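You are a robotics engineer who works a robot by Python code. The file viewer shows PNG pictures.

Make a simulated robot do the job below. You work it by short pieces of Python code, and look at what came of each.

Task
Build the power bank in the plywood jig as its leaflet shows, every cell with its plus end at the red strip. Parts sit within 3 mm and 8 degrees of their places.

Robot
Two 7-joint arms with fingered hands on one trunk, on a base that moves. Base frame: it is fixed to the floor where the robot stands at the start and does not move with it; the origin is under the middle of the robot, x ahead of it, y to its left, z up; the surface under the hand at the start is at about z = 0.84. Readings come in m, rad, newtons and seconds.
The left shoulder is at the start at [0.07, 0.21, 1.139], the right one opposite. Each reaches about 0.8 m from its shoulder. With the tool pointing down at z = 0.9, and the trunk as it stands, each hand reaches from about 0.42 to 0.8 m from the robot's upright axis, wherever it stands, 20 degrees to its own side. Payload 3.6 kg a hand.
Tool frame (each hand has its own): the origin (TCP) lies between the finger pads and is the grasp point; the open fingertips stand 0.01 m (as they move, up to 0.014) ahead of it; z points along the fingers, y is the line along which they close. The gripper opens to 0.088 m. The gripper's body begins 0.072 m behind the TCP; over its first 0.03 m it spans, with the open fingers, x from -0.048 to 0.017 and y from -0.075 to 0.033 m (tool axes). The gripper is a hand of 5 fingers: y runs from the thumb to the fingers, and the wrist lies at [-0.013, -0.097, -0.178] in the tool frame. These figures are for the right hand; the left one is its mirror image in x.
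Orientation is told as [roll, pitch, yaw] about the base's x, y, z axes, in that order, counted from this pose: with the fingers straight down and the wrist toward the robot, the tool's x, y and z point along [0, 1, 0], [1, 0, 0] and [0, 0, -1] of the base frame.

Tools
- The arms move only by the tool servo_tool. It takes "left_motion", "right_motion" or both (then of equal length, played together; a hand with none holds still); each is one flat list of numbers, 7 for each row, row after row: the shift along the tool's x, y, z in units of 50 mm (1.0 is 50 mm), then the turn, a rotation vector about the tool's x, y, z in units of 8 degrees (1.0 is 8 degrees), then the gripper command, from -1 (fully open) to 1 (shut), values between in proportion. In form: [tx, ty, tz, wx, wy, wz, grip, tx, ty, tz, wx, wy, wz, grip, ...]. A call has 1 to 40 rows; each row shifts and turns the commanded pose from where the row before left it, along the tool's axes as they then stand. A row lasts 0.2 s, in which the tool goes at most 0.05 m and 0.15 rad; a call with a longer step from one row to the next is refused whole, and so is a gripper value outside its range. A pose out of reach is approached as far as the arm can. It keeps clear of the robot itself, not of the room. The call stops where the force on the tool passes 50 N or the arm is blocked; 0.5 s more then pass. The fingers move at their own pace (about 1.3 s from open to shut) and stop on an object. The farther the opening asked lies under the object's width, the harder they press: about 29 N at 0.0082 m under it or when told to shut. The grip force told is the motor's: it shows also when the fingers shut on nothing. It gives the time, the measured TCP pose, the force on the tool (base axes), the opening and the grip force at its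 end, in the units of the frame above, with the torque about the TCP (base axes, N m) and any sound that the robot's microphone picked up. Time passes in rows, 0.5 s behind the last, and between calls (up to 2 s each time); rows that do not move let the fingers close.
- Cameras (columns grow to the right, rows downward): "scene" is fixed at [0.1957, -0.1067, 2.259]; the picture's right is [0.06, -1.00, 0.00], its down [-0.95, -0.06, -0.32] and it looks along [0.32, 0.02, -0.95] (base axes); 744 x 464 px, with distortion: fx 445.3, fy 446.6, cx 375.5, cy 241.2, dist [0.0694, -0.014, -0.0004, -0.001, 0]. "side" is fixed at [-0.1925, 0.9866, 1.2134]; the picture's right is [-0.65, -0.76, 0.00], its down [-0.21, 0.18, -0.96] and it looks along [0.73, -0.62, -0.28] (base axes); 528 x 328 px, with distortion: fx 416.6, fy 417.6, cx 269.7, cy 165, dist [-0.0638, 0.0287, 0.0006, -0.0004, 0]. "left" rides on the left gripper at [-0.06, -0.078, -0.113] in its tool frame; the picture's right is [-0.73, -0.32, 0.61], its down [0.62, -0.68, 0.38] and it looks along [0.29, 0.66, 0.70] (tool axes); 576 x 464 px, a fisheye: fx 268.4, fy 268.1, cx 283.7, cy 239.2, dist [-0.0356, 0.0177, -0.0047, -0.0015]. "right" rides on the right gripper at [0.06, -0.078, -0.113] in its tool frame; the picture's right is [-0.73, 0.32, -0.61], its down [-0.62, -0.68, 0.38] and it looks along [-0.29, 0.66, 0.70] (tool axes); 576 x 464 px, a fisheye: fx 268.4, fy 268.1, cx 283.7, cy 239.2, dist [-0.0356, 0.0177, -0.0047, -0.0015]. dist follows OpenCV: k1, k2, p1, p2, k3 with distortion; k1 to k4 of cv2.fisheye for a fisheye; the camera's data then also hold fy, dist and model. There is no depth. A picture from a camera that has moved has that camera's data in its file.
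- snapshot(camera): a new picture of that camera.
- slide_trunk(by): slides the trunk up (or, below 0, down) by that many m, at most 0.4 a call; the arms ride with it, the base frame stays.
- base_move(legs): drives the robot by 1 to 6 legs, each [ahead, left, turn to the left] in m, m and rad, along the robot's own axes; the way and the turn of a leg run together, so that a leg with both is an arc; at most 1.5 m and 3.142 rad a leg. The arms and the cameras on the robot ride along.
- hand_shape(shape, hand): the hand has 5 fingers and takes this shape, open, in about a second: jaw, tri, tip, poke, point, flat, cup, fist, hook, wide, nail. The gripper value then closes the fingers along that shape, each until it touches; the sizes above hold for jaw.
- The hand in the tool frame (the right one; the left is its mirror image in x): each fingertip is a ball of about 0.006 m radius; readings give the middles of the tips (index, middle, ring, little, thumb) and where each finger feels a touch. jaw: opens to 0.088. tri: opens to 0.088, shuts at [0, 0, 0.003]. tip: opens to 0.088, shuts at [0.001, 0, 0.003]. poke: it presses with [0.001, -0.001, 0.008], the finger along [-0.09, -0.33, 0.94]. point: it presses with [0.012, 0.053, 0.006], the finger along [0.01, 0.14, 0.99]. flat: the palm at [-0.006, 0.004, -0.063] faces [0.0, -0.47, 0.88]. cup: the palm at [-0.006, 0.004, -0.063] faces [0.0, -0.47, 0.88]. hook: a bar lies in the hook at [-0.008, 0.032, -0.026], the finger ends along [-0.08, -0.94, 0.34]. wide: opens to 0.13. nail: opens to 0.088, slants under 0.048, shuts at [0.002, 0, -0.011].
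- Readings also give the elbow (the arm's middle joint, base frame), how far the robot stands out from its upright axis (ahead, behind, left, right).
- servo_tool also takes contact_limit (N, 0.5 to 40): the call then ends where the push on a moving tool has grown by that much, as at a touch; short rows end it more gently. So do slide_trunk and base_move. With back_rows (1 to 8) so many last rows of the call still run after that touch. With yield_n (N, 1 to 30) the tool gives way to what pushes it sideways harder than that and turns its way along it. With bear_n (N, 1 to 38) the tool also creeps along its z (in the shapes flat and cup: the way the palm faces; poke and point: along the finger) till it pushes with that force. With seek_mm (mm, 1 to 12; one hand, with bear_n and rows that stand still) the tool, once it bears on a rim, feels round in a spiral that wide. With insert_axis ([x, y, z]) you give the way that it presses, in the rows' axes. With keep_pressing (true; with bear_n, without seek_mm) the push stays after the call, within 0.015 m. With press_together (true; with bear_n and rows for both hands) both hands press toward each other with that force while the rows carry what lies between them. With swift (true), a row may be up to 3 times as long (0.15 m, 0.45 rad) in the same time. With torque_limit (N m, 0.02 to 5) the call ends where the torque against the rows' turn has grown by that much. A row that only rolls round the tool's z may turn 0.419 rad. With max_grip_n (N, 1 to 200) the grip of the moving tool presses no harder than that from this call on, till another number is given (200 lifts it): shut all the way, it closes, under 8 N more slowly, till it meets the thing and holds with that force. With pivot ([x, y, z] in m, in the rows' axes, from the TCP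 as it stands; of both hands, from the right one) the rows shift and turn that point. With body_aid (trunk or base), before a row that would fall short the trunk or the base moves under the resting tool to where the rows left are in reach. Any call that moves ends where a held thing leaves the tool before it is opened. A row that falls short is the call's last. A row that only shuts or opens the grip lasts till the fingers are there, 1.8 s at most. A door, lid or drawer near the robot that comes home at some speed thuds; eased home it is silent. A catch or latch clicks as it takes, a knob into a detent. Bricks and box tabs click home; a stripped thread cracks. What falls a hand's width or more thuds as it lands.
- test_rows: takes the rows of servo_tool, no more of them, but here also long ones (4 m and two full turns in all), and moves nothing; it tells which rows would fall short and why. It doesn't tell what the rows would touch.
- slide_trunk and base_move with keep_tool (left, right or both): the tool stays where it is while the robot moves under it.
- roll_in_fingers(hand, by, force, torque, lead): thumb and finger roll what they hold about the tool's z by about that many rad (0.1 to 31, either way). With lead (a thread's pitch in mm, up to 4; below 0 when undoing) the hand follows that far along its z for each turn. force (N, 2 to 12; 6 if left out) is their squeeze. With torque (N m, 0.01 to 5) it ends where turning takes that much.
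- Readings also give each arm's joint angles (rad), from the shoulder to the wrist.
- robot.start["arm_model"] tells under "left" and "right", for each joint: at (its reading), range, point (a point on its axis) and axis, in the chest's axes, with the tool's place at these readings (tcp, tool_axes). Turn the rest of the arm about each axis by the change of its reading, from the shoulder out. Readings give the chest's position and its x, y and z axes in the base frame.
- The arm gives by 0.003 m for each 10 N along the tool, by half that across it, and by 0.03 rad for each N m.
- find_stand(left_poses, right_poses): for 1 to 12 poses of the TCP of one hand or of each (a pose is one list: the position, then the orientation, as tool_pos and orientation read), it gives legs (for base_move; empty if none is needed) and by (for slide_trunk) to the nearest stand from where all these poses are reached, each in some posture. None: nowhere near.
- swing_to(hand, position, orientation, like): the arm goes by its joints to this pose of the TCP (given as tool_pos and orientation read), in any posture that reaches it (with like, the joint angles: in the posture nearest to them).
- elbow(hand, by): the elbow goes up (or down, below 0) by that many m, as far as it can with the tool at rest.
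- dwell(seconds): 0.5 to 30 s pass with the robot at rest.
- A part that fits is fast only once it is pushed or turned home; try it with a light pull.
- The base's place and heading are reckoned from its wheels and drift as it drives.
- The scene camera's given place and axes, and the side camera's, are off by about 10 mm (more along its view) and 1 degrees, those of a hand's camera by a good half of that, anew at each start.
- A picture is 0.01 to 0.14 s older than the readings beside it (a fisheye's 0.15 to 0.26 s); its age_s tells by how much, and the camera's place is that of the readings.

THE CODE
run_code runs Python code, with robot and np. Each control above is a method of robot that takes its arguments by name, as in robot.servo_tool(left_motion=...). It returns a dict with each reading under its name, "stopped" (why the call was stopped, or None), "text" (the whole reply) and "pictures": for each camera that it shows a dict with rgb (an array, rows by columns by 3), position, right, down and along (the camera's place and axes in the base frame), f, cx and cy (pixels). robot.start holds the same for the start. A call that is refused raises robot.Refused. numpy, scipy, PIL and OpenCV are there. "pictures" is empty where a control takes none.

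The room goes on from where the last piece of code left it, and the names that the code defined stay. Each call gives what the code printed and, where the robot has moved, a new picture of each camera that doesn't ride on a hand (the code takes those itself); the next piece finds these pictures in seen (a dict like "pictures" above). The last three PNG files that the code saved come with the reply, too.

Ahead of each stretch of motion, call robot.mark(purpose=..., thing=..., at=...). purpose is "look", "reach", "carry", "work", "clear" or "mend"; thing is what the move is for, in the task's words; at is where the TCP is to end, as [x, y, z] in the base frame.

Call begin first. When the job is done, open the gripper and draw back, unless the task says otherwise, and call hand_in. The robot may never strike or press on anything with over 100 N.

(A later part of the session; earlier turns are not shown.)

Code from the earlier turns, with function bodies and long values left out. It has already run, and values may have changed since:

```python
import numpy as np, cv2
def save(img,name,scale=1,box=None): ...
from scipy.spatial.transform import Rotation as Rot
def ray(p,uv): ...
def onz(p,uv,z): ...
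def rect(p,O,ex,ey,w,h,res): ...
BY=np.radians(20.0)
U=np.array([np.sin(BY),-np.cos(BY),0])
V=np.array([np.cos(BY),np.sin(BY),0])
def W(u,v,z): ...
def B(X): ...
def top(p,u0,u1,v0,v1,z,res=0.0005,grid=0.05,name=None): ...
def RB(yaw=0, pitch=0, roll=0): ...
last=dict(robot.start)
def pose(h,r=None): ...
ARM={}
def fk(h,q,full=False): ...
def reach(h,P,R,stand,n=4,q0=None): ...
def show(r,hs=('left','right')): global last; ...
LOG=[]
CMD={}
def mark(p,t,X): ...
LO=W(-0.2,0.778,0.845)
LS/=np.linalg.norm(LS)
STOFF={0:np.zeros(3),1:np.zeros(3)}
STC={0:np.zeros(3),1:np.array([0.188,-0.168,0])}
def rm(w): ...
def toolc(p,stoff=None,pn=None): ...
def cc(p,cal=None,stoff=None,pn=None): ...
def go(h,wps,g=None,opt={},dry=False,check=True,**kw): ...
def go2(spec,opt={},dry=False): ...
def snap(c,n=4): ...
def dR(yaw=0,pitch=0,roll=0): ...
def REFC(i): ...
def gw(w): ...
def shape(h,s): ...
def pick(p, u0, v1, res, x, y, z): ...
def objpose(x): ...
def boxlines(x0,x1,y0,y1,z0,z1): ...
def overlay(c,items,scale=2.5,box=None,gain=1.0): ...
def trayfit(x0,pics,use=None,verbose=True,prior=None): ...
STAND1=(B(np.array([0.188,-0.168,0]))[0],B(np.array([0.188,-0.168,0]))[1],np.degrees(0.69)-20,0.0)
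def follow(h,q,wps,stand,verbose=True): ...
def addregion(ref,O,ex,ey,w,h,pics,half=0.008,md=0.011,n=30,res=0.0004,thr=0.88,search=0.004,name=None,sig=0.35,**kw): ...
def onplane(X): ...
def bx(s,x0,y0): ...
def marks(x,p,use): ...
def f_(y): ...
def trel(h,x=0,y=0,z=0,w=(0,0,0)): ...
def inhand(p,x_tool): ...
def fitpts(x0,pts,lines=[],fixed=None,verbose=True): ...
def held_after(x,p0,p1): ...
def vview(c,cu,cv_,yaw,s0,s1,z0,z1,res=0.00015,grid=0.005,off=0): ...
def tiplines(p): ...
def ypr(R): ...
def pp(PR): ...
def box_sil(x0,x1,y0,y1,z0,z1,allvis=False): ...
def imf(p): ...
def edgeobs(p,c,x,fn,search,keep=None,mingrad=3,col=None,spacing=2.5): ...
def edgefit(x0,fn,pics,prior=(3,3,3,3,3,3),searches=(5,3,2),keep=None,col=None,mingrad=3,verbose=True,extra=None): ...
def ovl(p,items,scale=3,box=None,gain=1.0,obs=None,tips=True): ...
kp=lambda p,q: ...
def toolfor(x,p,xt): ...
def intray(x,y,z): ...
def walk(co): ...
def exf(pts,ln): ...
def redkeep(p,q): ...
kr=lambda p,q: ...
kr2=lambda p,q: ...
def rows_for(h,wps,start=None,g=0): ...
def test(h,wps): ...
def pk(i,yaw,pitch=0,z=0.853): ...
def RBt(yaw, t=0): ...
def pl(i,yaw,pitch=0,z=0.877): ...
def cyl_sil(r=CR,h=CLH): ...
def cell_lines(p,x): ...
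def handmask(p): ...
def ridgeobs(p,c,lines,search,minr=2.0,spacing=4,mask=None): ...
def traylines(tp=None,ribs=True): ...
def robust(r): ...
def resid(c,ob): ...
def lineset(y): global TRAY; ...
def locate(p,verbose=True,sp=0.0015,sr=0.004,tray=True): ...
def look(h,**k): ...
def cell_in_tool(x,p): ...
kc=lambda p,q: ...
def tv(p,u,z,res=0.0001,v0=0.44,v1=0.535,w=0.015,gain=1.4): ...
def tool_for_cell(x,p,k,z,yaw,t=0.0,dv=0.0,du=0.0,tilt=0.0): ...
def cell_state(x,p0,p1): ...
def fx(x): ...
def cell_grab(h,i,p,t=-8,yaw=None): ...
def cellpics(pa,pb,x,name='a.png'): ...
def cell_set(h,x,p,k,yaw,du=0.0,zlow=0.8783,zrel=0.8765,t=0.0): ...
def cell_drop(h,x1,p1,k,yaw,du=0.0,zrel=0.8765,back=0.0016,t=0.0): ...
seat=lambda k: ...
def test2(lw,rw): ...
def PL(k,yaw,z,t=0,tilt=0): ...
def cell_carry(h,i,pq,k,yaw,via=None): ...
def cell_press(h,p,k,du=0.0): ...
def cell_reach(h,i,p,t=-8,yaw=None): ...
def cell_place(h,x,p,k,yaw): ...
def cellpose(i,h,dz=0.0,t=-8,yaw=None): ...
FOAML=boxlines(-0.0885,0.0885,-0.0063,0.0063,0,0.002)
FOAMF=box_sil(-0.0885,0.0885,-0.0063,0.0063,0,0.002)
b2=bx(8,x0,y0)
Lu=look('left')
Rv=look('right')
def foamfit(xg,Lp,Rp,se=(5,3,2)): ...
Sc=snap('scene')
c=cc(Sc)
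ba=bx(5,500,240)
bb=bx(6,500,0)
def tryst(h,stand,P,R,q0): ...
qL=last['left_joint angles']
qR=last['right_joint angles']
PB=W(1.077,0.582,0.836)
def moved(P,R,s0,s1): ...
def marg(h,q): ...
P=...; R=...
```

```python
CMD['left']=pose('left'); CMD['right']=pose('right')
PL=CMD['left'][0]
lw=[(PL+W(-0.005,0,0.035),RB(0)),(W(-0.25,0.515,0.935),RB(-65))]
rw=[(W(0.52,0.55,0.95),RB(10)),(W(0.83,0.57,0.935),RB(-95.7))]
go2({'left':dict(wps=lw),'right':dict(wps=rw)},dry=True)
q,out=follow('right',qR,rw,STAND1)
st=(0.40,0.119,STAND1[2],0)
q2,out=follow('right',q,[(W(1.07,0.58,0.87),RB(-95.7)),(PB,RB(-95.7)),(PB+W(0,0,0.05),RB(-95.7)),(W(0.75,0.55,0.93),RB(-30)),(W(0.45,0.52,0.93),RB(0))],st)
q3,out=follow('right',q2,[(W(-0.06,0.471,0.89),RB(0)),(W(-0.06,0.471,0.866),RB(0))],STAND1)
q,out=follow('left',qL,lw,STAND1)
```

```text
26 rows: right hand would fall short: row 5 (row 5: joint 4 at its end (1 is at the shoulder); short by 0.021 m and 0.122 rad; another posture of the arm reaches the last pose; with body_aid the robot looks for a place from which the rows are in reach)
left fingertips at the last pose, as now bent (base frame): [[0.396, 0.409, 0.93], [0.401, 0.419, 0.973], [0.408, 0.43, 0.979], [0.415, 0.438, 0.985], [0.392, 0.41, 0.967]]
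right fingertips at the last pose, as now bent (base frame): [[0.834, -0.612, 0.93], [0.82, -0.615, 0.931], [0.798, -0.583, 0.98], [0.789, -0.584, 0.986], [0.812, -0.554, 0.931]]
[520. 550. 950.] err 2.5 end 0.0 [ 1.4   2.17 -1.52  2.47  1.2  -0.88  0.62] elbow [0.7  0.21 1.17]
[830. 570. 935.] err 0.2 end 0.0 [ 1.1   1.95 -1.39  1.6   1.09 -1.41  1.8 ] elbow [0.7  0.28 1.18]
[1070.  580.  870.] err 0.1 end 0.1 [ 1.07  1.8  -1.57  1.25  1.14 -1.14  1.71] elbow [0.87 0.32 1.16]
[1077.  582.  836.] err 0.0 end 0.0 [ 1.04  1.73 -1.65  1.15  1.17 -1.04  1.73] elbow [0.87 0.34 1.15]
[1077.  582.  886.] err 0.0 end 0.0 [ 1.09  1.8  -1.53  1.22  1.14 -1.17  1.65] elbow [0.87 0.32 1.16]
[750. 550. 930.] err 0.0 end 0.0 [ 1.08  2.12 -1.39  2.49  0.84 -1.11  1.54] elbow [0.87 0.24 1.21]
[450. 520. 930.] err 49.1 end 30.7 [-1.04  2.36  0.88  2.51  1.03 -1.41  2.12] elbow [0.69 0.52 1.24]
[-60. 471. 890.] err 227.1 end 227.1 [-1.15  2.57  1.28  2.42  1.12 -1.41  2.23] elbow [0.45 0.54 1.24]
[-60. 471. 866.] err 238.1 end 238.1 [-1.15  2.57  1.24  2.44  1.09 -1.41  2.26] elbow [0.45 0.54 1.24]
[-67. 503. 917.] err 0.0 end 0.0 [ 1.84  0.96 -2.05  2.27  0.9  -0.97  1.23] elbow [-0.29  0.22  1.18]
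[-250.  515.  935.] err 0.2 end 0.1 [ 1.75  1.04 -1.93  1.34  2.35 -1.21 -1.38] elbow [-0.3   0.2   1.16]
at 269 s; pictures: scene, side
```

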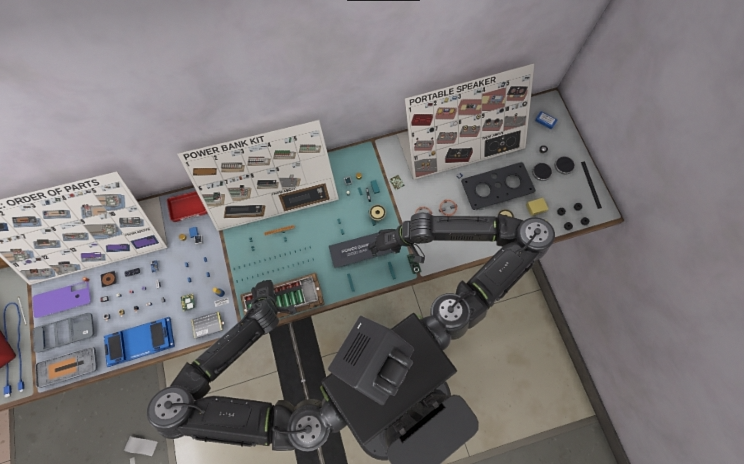

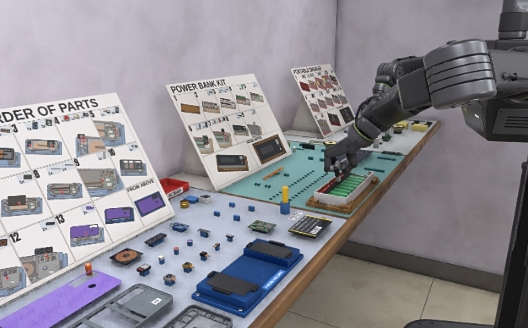

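```python
rw=[(W(0.45,0.62,0.935),RB(35)),(W(0.65,0.64,0.935),RB(-25)),(W(0.83,0.58,0.915),RB(-88))]
go2({'left':dict(wps=lw),'right':dict(wps=rw,blend=0.08)},dry=True)
q,out=follow('right',qR,rw,STAND1)
q2,out=follow('right',q,[(W(1.07,0.58,0.87),RB(-95.7)),(PB,RB(-95.7)),(PB+W(0,0,0.05),RB(-95.7)),(W(0.85,0.64,0.92),RB(-40)),(W(0.55,0.66,0.93),RB(0)),(W(0.3,0.60,0.93),RB(0))],st)
q3,out=follow('right',q2,[(W(-0.06,0.471,0.89),RB(0)),(W(-0.06,0.471,0.866),RB(0))],STAND1)
```

```text
25 rows: every row is in reach
left fingertips at the last pose, as now bent (base frame): [[0.397, 0.409, 0.93], [0.401, 0.419, 0.973], [0.408, 0.431, 0.978], [0.415, 0.438, 0.984], [0.392, 0.41, 0.967]]
right fingertips at the last pose, as now bent (base frame): [[0.846, -0.607, 0.91], [0.833, -0.612, 0.911], [0.807, -0.583, 0.96], [0.798, -0.585, 0.966], [0.817, -0.552, 0.911]]
[450. 620. 935.] err 0.0 end 0.0 [ 1.36  1.8  -1.49  2.23  1.4  -0.81  0.23] elbow [0.7  0.32 1.15]
[650. 640. 935.] err 0.0 end 0.0 [ 1.37  1.97 -1.53  2.02  1.03 -1.02  1.03] elbow [0.7  0.27 1.16]
[830. 580. 915.] err 0.0 end 0.0 [ 1.37  1.94 -1.6   1.6   0.98 -1.37  1.67] elbow [0.7  0.28 1.15]
[1070.  580.  870.] err 0.1 end 0.1 [ 1.36  1.8  -1.75  1.25  1.06 -1.2   1.67] elbow [0.88 0.32 1.14]
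[1077.  582.  836.] err 0.0 end 0.0 [ 1.33  1.74 -1.86  1.15  1.11 -1.08  1.71] elbow [0.87 0.34 1.14]
[1077.  582.  886.] err 0.0 end 0.0 [ 1.38  1.81 -1.71  1.22  1.05 -1.24  1.62] elbow [0.88 0.32 1.14]
[850. 640. 920.] err 0.0 end 0.0 [ 1.38  1.92 -1.58  1.98  0.93 -1.13  1.3 ] elbow [0.88 0.28 1.15]
[550. 660. 930.] err 0.0 end 0.0 [ 1.41  1.38 -1.51  2.26  0.86 -1.31  1.32] elbow [0.83 0.43 1.13]
[300. 600. 930.] err 0.1 end 0.0 [ 1.9   0.43 -2.03  2.05  1.08 -1.41  2.05] elbow [0.58 0.55 1.22]
[-60. 471. 890.] err 0.2 end 0.0 [ 1.86 -0.32 -2.03  1.57  1.33 -1.41  2.28] elbow [0.19 0.47 1.21]
[-60. 471. 866.] err 0.0 end 0.0 [ 1.82 -0.35 -2.08  1.55  1.3  -1.39  2.3 ] elbow [0.18 0.47 1.19]
at 269 s; pictures: scene, side
```

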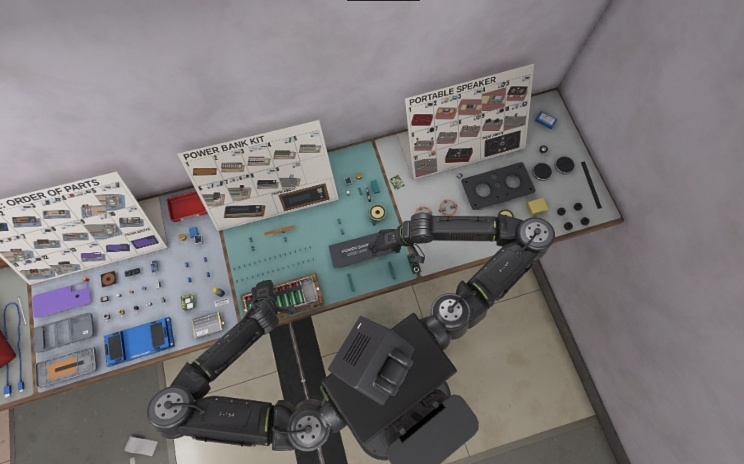

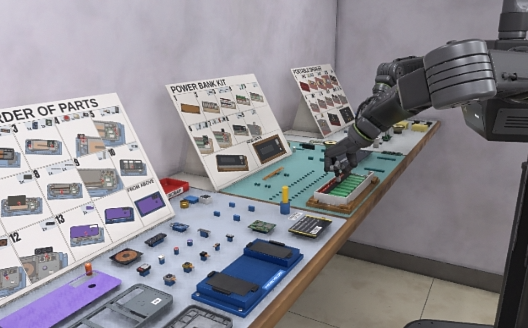

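```python
mark('reach','second foam strip',PB)
r=shape('right','nail')
CMD['left']=pose('left'); CMD['right']=pose('right')
r=go2({'left':dict(wps=lw),'right':dict(wps=rw,blend=0.08,g=gw(0.024))})
print(r['stands out'],r['right_elbow'],B(np.array(r['right_elbow'])))
La=look('left'); Ra=snap('right')
save(Ra['rgb'],'a.png',2); save(La['rgb'],'b.png',2)
```

```text
right uvz [312.4 523.8 932.6] rpy [-0.3 -0.3 75.1] F [1.  0.1 0.2] w 0.0855 gf 0.0 q [1.358, 1.56, -1.489, 2.459, 1.515, -0.841, -0.089]
{'time_s': 269.9, 'stops so far': '1, the hardest at 60 N'} {'left_touch': [[-0.0036, 0.0064, 0.009], None, None, None, None]}
  tips [[0.001, 0.0483, 0.0027], [-0.0086, -0.0032, -0.0361], [-0.0215, -0.0067, -0.0456], [-0.03, -0.0071, -0.0521], [0.0004, -0.0495, 0.0017]]
left uvz [-251.   514.1  932.8] rpy [ -0.6   0.1 -64.7] F [-0.2 -0.2  0.3] w 0.0001 gf 0.0 q [1.723, 1.033, -1.911, 1.328, 2.342, -1.213, -1.377]
right uvz [828.2 580.9 914.1] rpy [  0.1  -0.2 -88.1] F [-0.2 -0.2 -0.1] w 0.023 gf 0.0 q [1.077, 1.943, -1.449, 1.611, 1.056, -1.271, 1.754]
{'time_s': 276.3, "left joints allow a turn about the tool's z of": [0.349, -2.967], "right joints allow a turn about the tool's z of": [1.222, -1.047], 'stops so far': '1, the hardest at 60 N'} {}
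   left err mm [-1.  -0.9 -2.2] deg [-0.62 -0.16  0.25]
   right err mm [-1.8  0.9 -0.9] deg [ 0.07 -0.23 -0.12]
[0.586, 0.267, 0.527, 0.778] [0.5097, -0.5609, 1.1881] [0.70140126 0.28712223 1.1881    ]
left 203 pts 83 ridge 83 med 0.15 corr [ 0.9 -1.4  0.5] [ 0.06 -0.01  0.16] sd [0.1 0.1 0.3] tool [-251.3  513.9  933.8] [-64.79   0.36  -0.72]
at 276 s; pictures: scene, side, a.png, b.png
```

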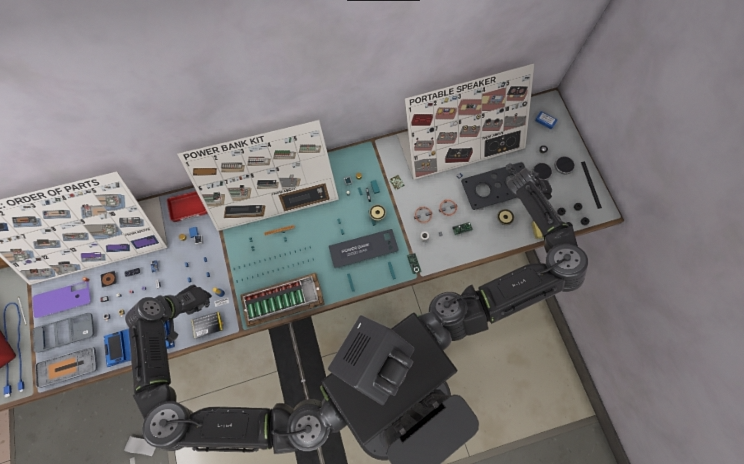

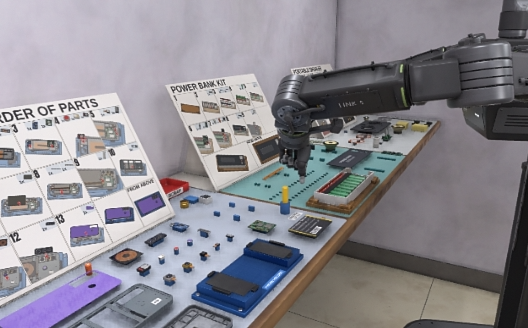

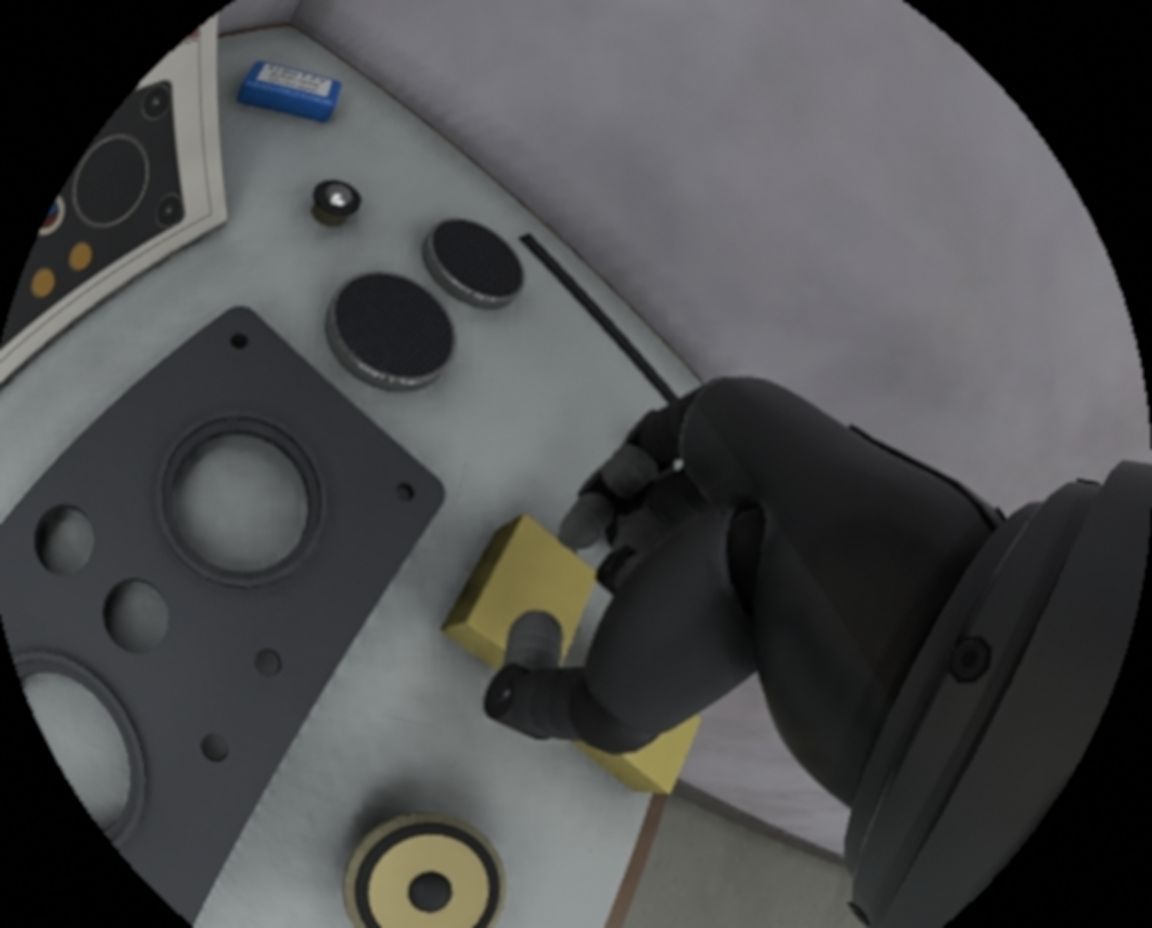

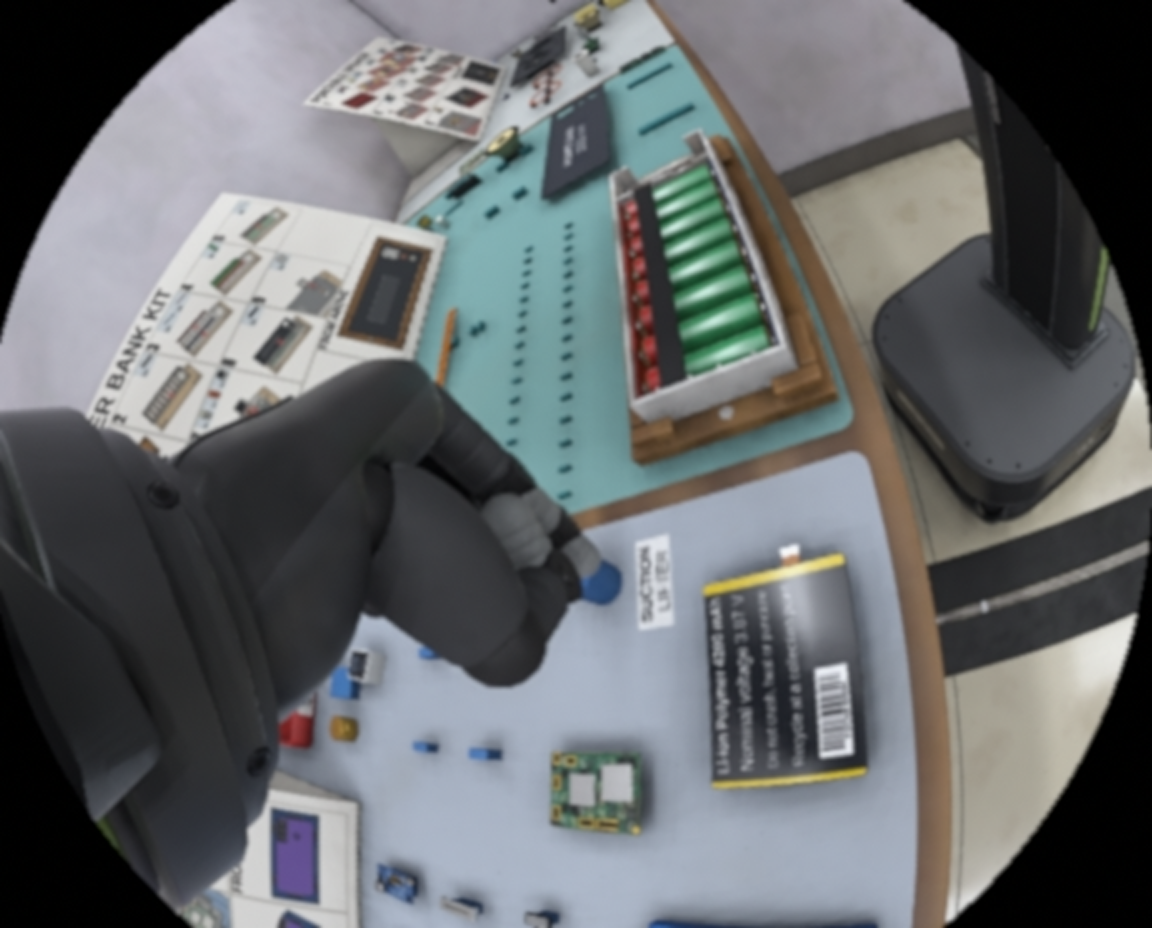

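```python
th=np.radians(STAND1[2]); d=0.16
r=robot.base_move(legs=[[-np.sin(th)*d,-np.cos(th)*d,0.0]]); show(r); print(r['robot x, y, heading'],r['chest axes'],r['stands out'])
bxy=r['robot x, y, heading']
STOFF[3]=STOFF[2].copy(); STC[3]=np.array([bxy[0],bxy[1],0.]); STAND=3
STAND3=(B(STC[3])[0],B(STC[3])[1],np.degrees(bxy[2]-BY),0.0); print(STAND3)
CMD['left']=pose('left'); CMD['right']=pose('right')
Lb=look('left',sp=0.004,sr=0.008); Rb1=snap('right')
save(Rb1['rgb'],'a.png',2)
top(cc(Rb1),0.9,1.16,0.46,0.72,0.842,0.0003,0.02,'b.png')
```

```text
left uvz [-88.6 517.8 934.8] rpy [ -0.7   0.3 -65. ] F [-0.1 -0.1  0.8] w 0.0001 gf 0.1 q [1.723, 1.033, -1.911, 1.33, 2.342, -1.213, -1.377]
right uvz [992.3 577.3 914.8] rpy [  0.1  -0.1 -88.4] F [ 0.2 -0.1  0.6] w 0.023 gf 0.1 q [1.077, 1.943, -1.449, 1.609, 1.058, -1.272, 1.754]
{'time_s': 278.2, 'stops so far': '1, the hardest at 60 N'} {}
[0.2449, -0.3152, 0.686] [[0.7741, 0.6331, -0.0014], [-0.6331, 0.7741, 0.0018], [0.0022, -0.0005, 1.0]] [0.585, 0.267, 0.526, 0.779]
(np.float64(0.3799518471721746), np.float64(0.12232597365421821), np.float64(19.304904745974476), 0.0)
left 205 pts 32 ridge 147 med 0.22 corr [-0.7 -0.6 -0.9] [-0.02  0.01  0.3 ] sd [0.1 0.1 0.3] tool [-89.2 516.3 933.3] [-64.95   0.29  -0.72]
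at 278 s; pictures: scene, side, a.png, b.png
```

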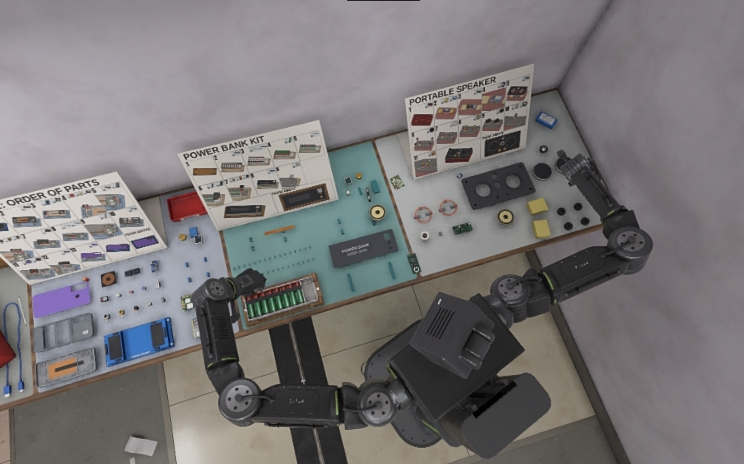

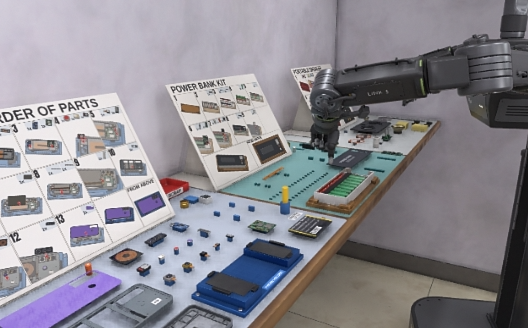

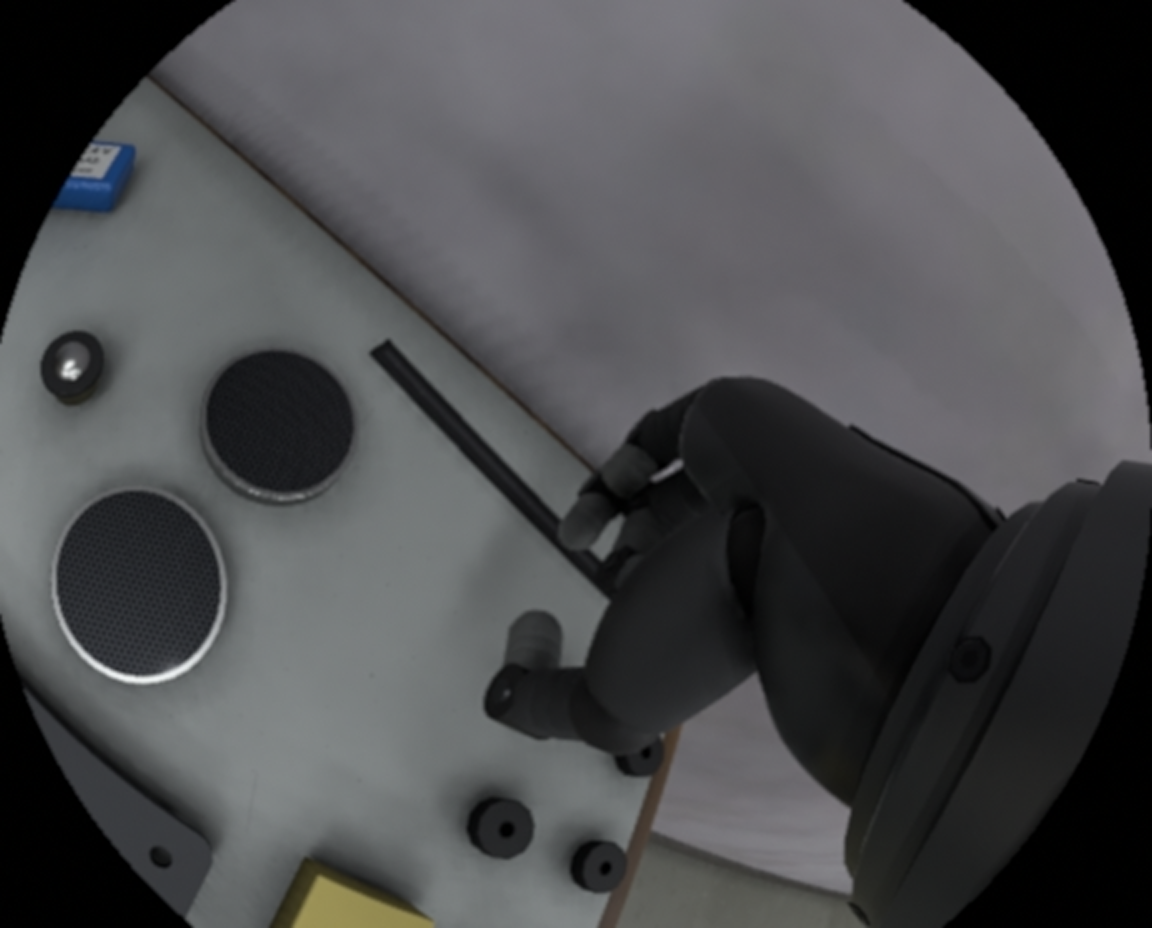

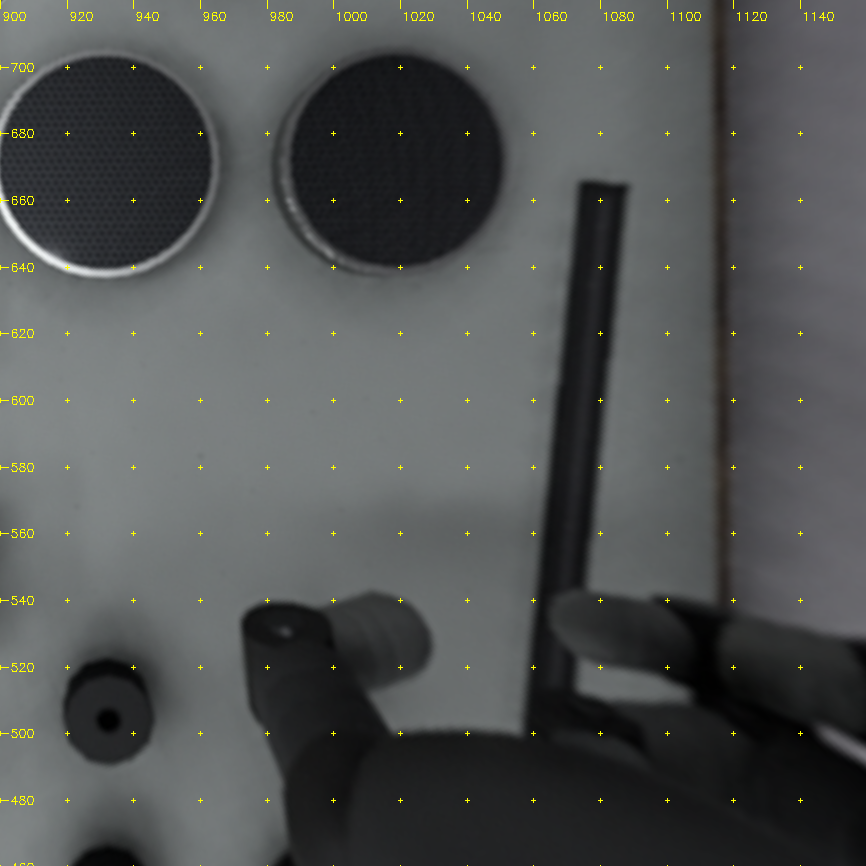

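```python
Rb2=snap('right',n=10)
save(np.clip(Rb2['rgb'].astype(float)*1.9,0,255).astype(np.uint8),'a.png',8,(170,155,320,305))
save(np.clip(Ra['rgb'].astype(float)*1.9,0,255).astype(np.uint8),'b.png',10,(245,105,355,215))
im=rect(cc(Rb2),W(1.04,0.69,0.842),U,-V,0.07,0.16,0.0002)
save(np.clip(im.astype(float)*2.5,0,255).astype(np.uint8),'c.png',1)
print(np.round(im[350:450].mean((0,2))[::4]))
```

```text
[116. 116. 116. 116. 116. 116. 116. 116. 116. 115. 115. 115. 115. 115. 115. 115. 114. 114. 114. 114. 114. 114. 114. 113. 113. 112. 111. 109. 108. 107. 106.
 105. 103.  95.  81.  61.  42.  29.  24.  23.  24.  25.  28.  31.  35.  36.  35.  32.  28.  24.  24.  29.  42.  60.  79.  95. 103. 106. 107. 106. 105. 105.
 105. 105. 104. 104. 103. 102. 101. 101. 100.  99.  98.  98.  97.  96.  95.  95.  94.  93.  93.  92.  92.  91.  90.  89.  88.  87.]
at 278 s; pictures: a.png, b.png, c.png
```

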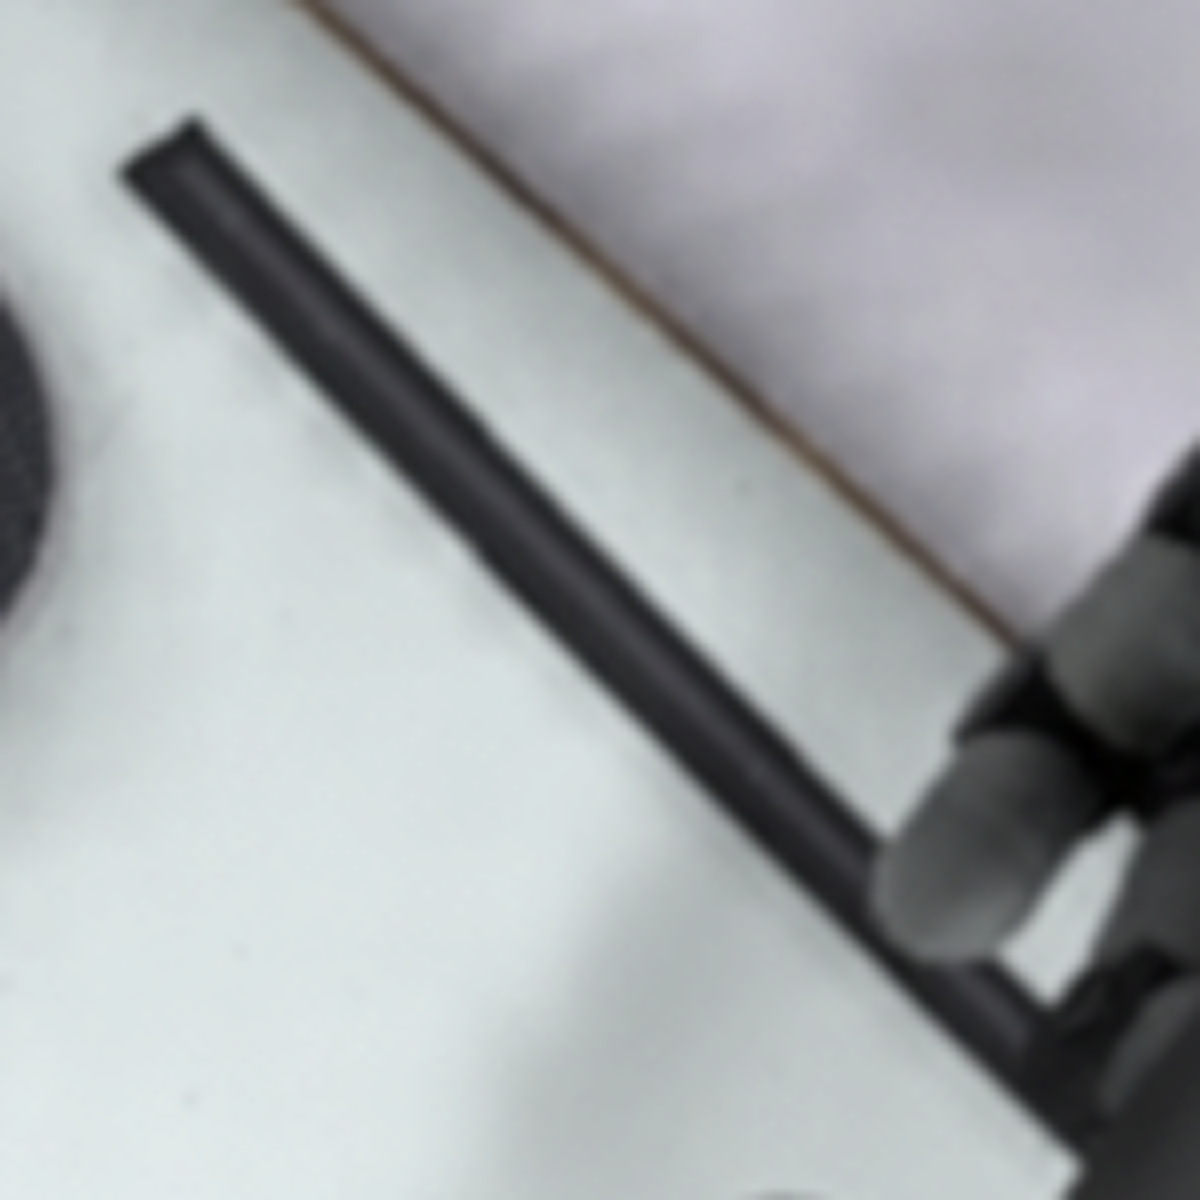

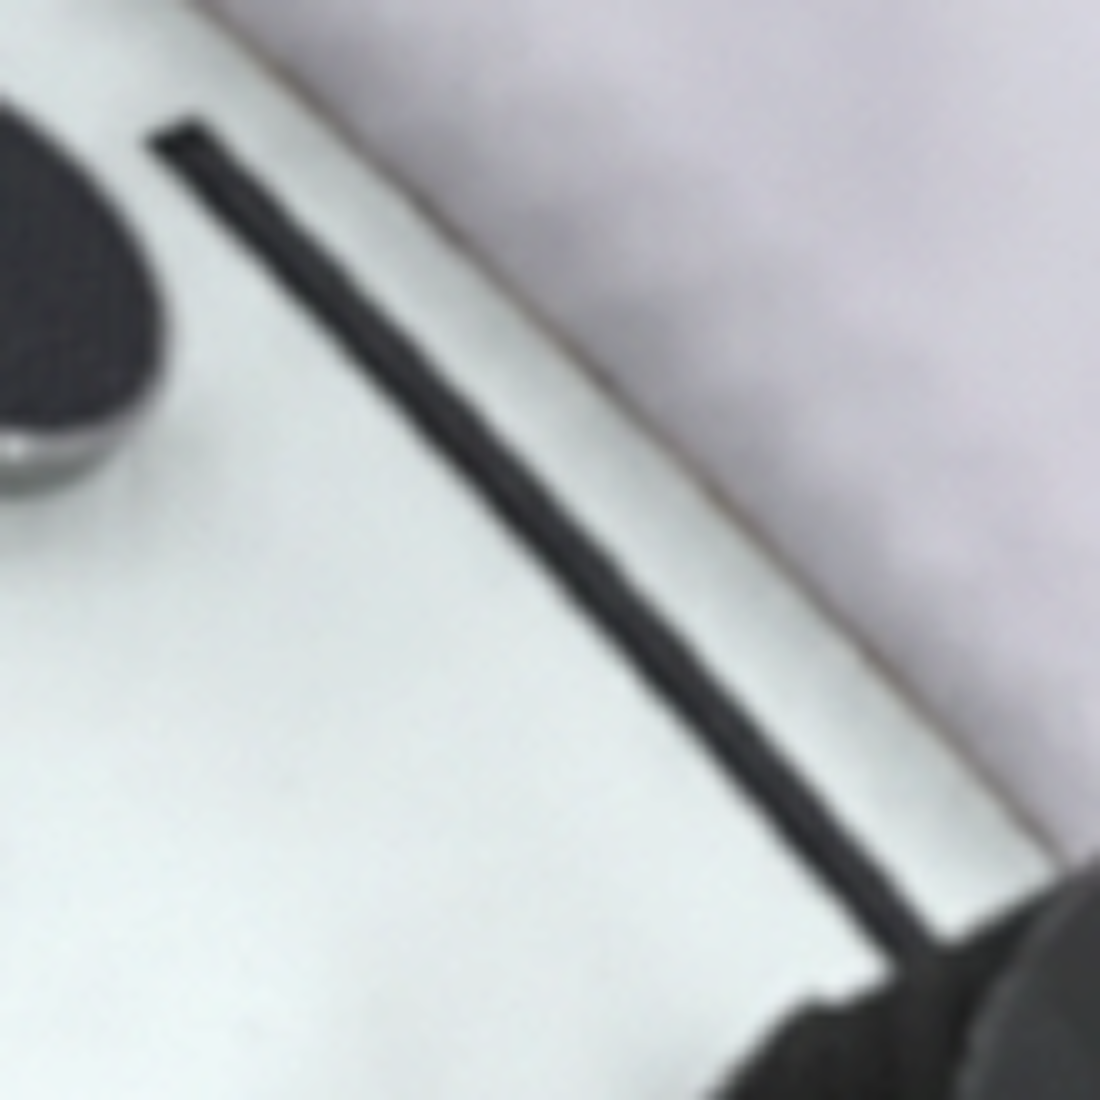

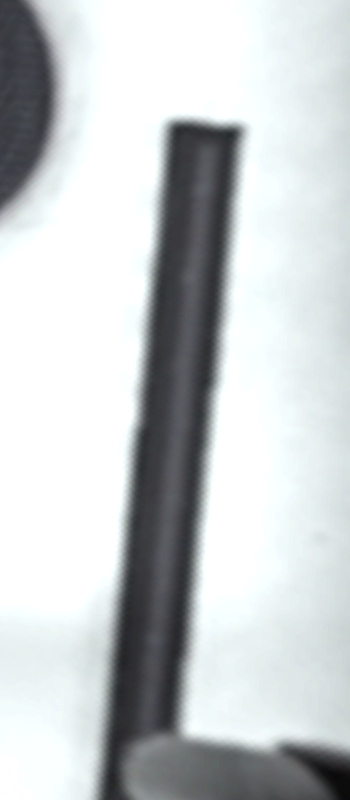

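```python
xg=np.array([1.0728,0.577,0.8415,0,0,84.5])
XB=edgefit(xg,FOAMF,[Rb2],prior=(3,3,0.3,0,0,2),searches=(4,2),keep=lambda p,q:q[0]>-0.02)
print(last['right_fingertips'])
tp=np.array(last['right_fingertips']); mid=(tp[0]+tp[4])/2; print(mid)
Rh=RB(XB[5]-180); O,Ro=objpose(XB)
Pc,Rc=toolc(Rb2); Pm,Rm=pose('right')
Pt=O-Rh@np.array([0.002,mid[1],0])+W(0,0,0.021)
goal=(Pm+Pt-Pc,Rh@Rc.T@Rm); print(pp(goal))
r=go('right',[(goal[0]+W(-0.012,0,0.025),goal[1]),goal],step=0.025)
Rc1=snap('right')
XB1=edgefit(XB,FOAMF,[Rc1],prior=(3,3,0.3,0,0,2),searches=(5,3,2),keep=lambda p,q:q[0]>-0.005)
save(ovl(Rc1,[(objpose(XB1),FOAML,(255,255,0))],3,(100,100,440,420),gain=1.6),'a.png')
print(pp(toolc(Rc1)))
```

```text
fit [1071.24  577.03  841.52   -0.     -0.     84.  ] sd [0.31 0.48 0.3  0.   0.   0.2 ] n [89] med 0.1
[[0.0021, 0.0181, -0.0098], [-0.0073, -0.0034, -0.0394], [-0.0215, -0.0067, -0.0456], [-0.0308, -0.0068, -0.0522], [0.0019, -0.0182, -0.0128]]
[ 0.002   -0.00005 -0.0113 ]
(array([1072.7,  578.5,  861.7]), array([-95.72,   0.01,   0.09]))
right uvz [1070.8  577.5  860.7] rpy [  0.1   0.  -95.7] F [ 0.5 -0.2 -1.4] w 0.023 gf 0.1 q [1.033, 1.763, -1.592, 1.152, 1.183, -1.061, 1.667]
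{'time_s': 279.9, "right joints allow a turn about the tool's z of": [0.524, -0.873], 'stops so far': '1, the hardest at 60 N'} {}
  err mm [-2. -1. -1.] deg [-0.03 -0.01  0.03]
fit [1069.56  576.82  841.85   -0.     -0.     83.86] sd [0.22 0.22 0.3  0.   0.   0.17] n [113] med 0.49
(array([1069.6,  573. ,  862.6]), array([-95.97,   0.08,   0.16]))
at 280 s; pictures: scene, side, a.png
```

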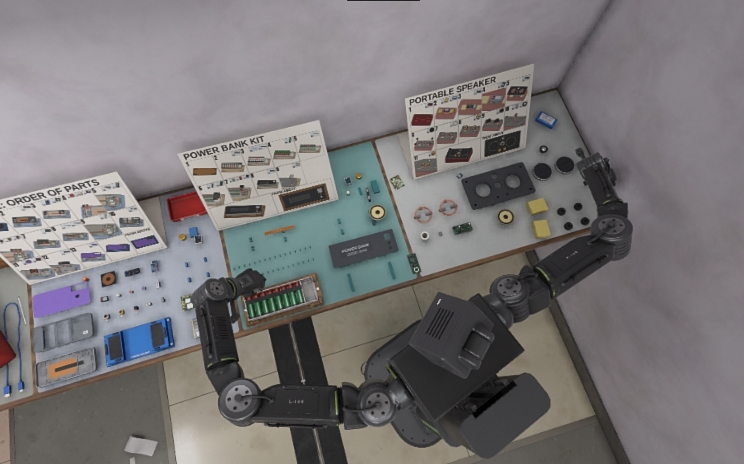

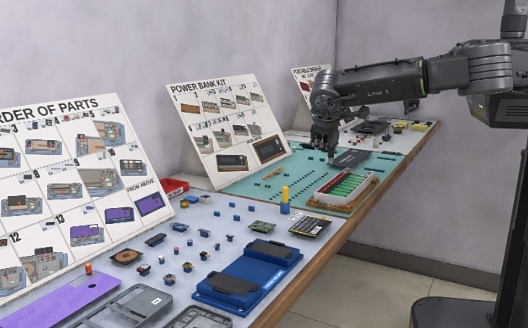

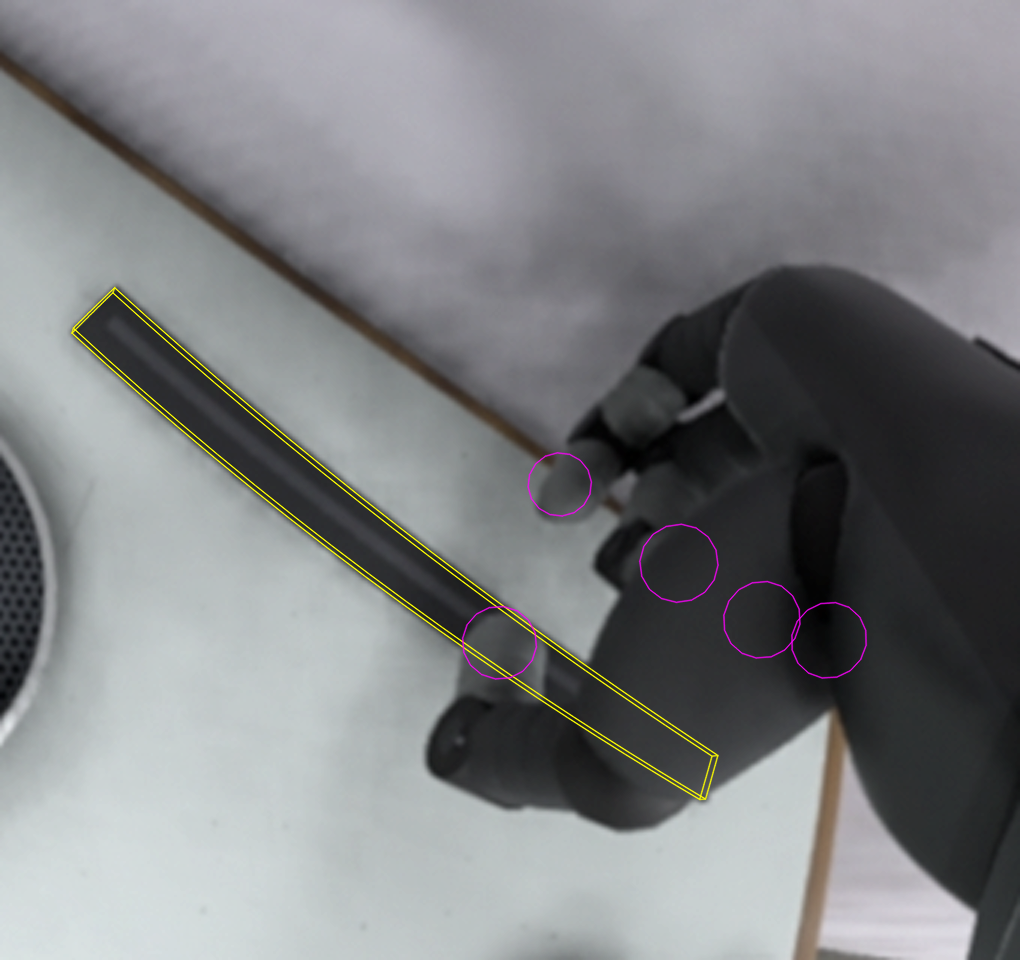

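```python
Rc2=snap('right',n=10)
save(np.clip(Rc2['rgb'].astype(float)*2.6,0,255).astype(np.uint8),'a.png',7,(110,180,300,350))
O,Ro=objpose(XB1)
im=rect(cc(Rc2),O+Ro@np.array([0.0,0.02,0.002]),Ro[:,0],-Ro[:,1],0.10,0.04,0.0002)
print(np.round(im[:,150:300].mean((1,2))[::4]))
Sc2=snap('scene',n=10)
im2=rect(cc(Sc2),LO+W(0.47-B(LO)[0],0,0)+LS*0.33,U,-LS,0.48,0.34,0.0004)
save(im2,'b.png',1)
save(np.clip(im.astype(float)*3,0,255).astype(np.uint8),'c.png',2)
```

```text
[107. 106. 106. 106. 105. 105. 104. 103. 103. 101.  99.  97.  94.  92.  91.  76.  40.  24.  26.  26.  26.  26.  26.  30.  35.  37.  36.  32.  26.  24.  24.
  24.  23.  39.  71.  90.  92.  93.  94.  95.  96.  97.  97.  97.  97.  96.  95.  94.  93.  92.]
at 280 s; pictures: a.png, b.png, c.png
```

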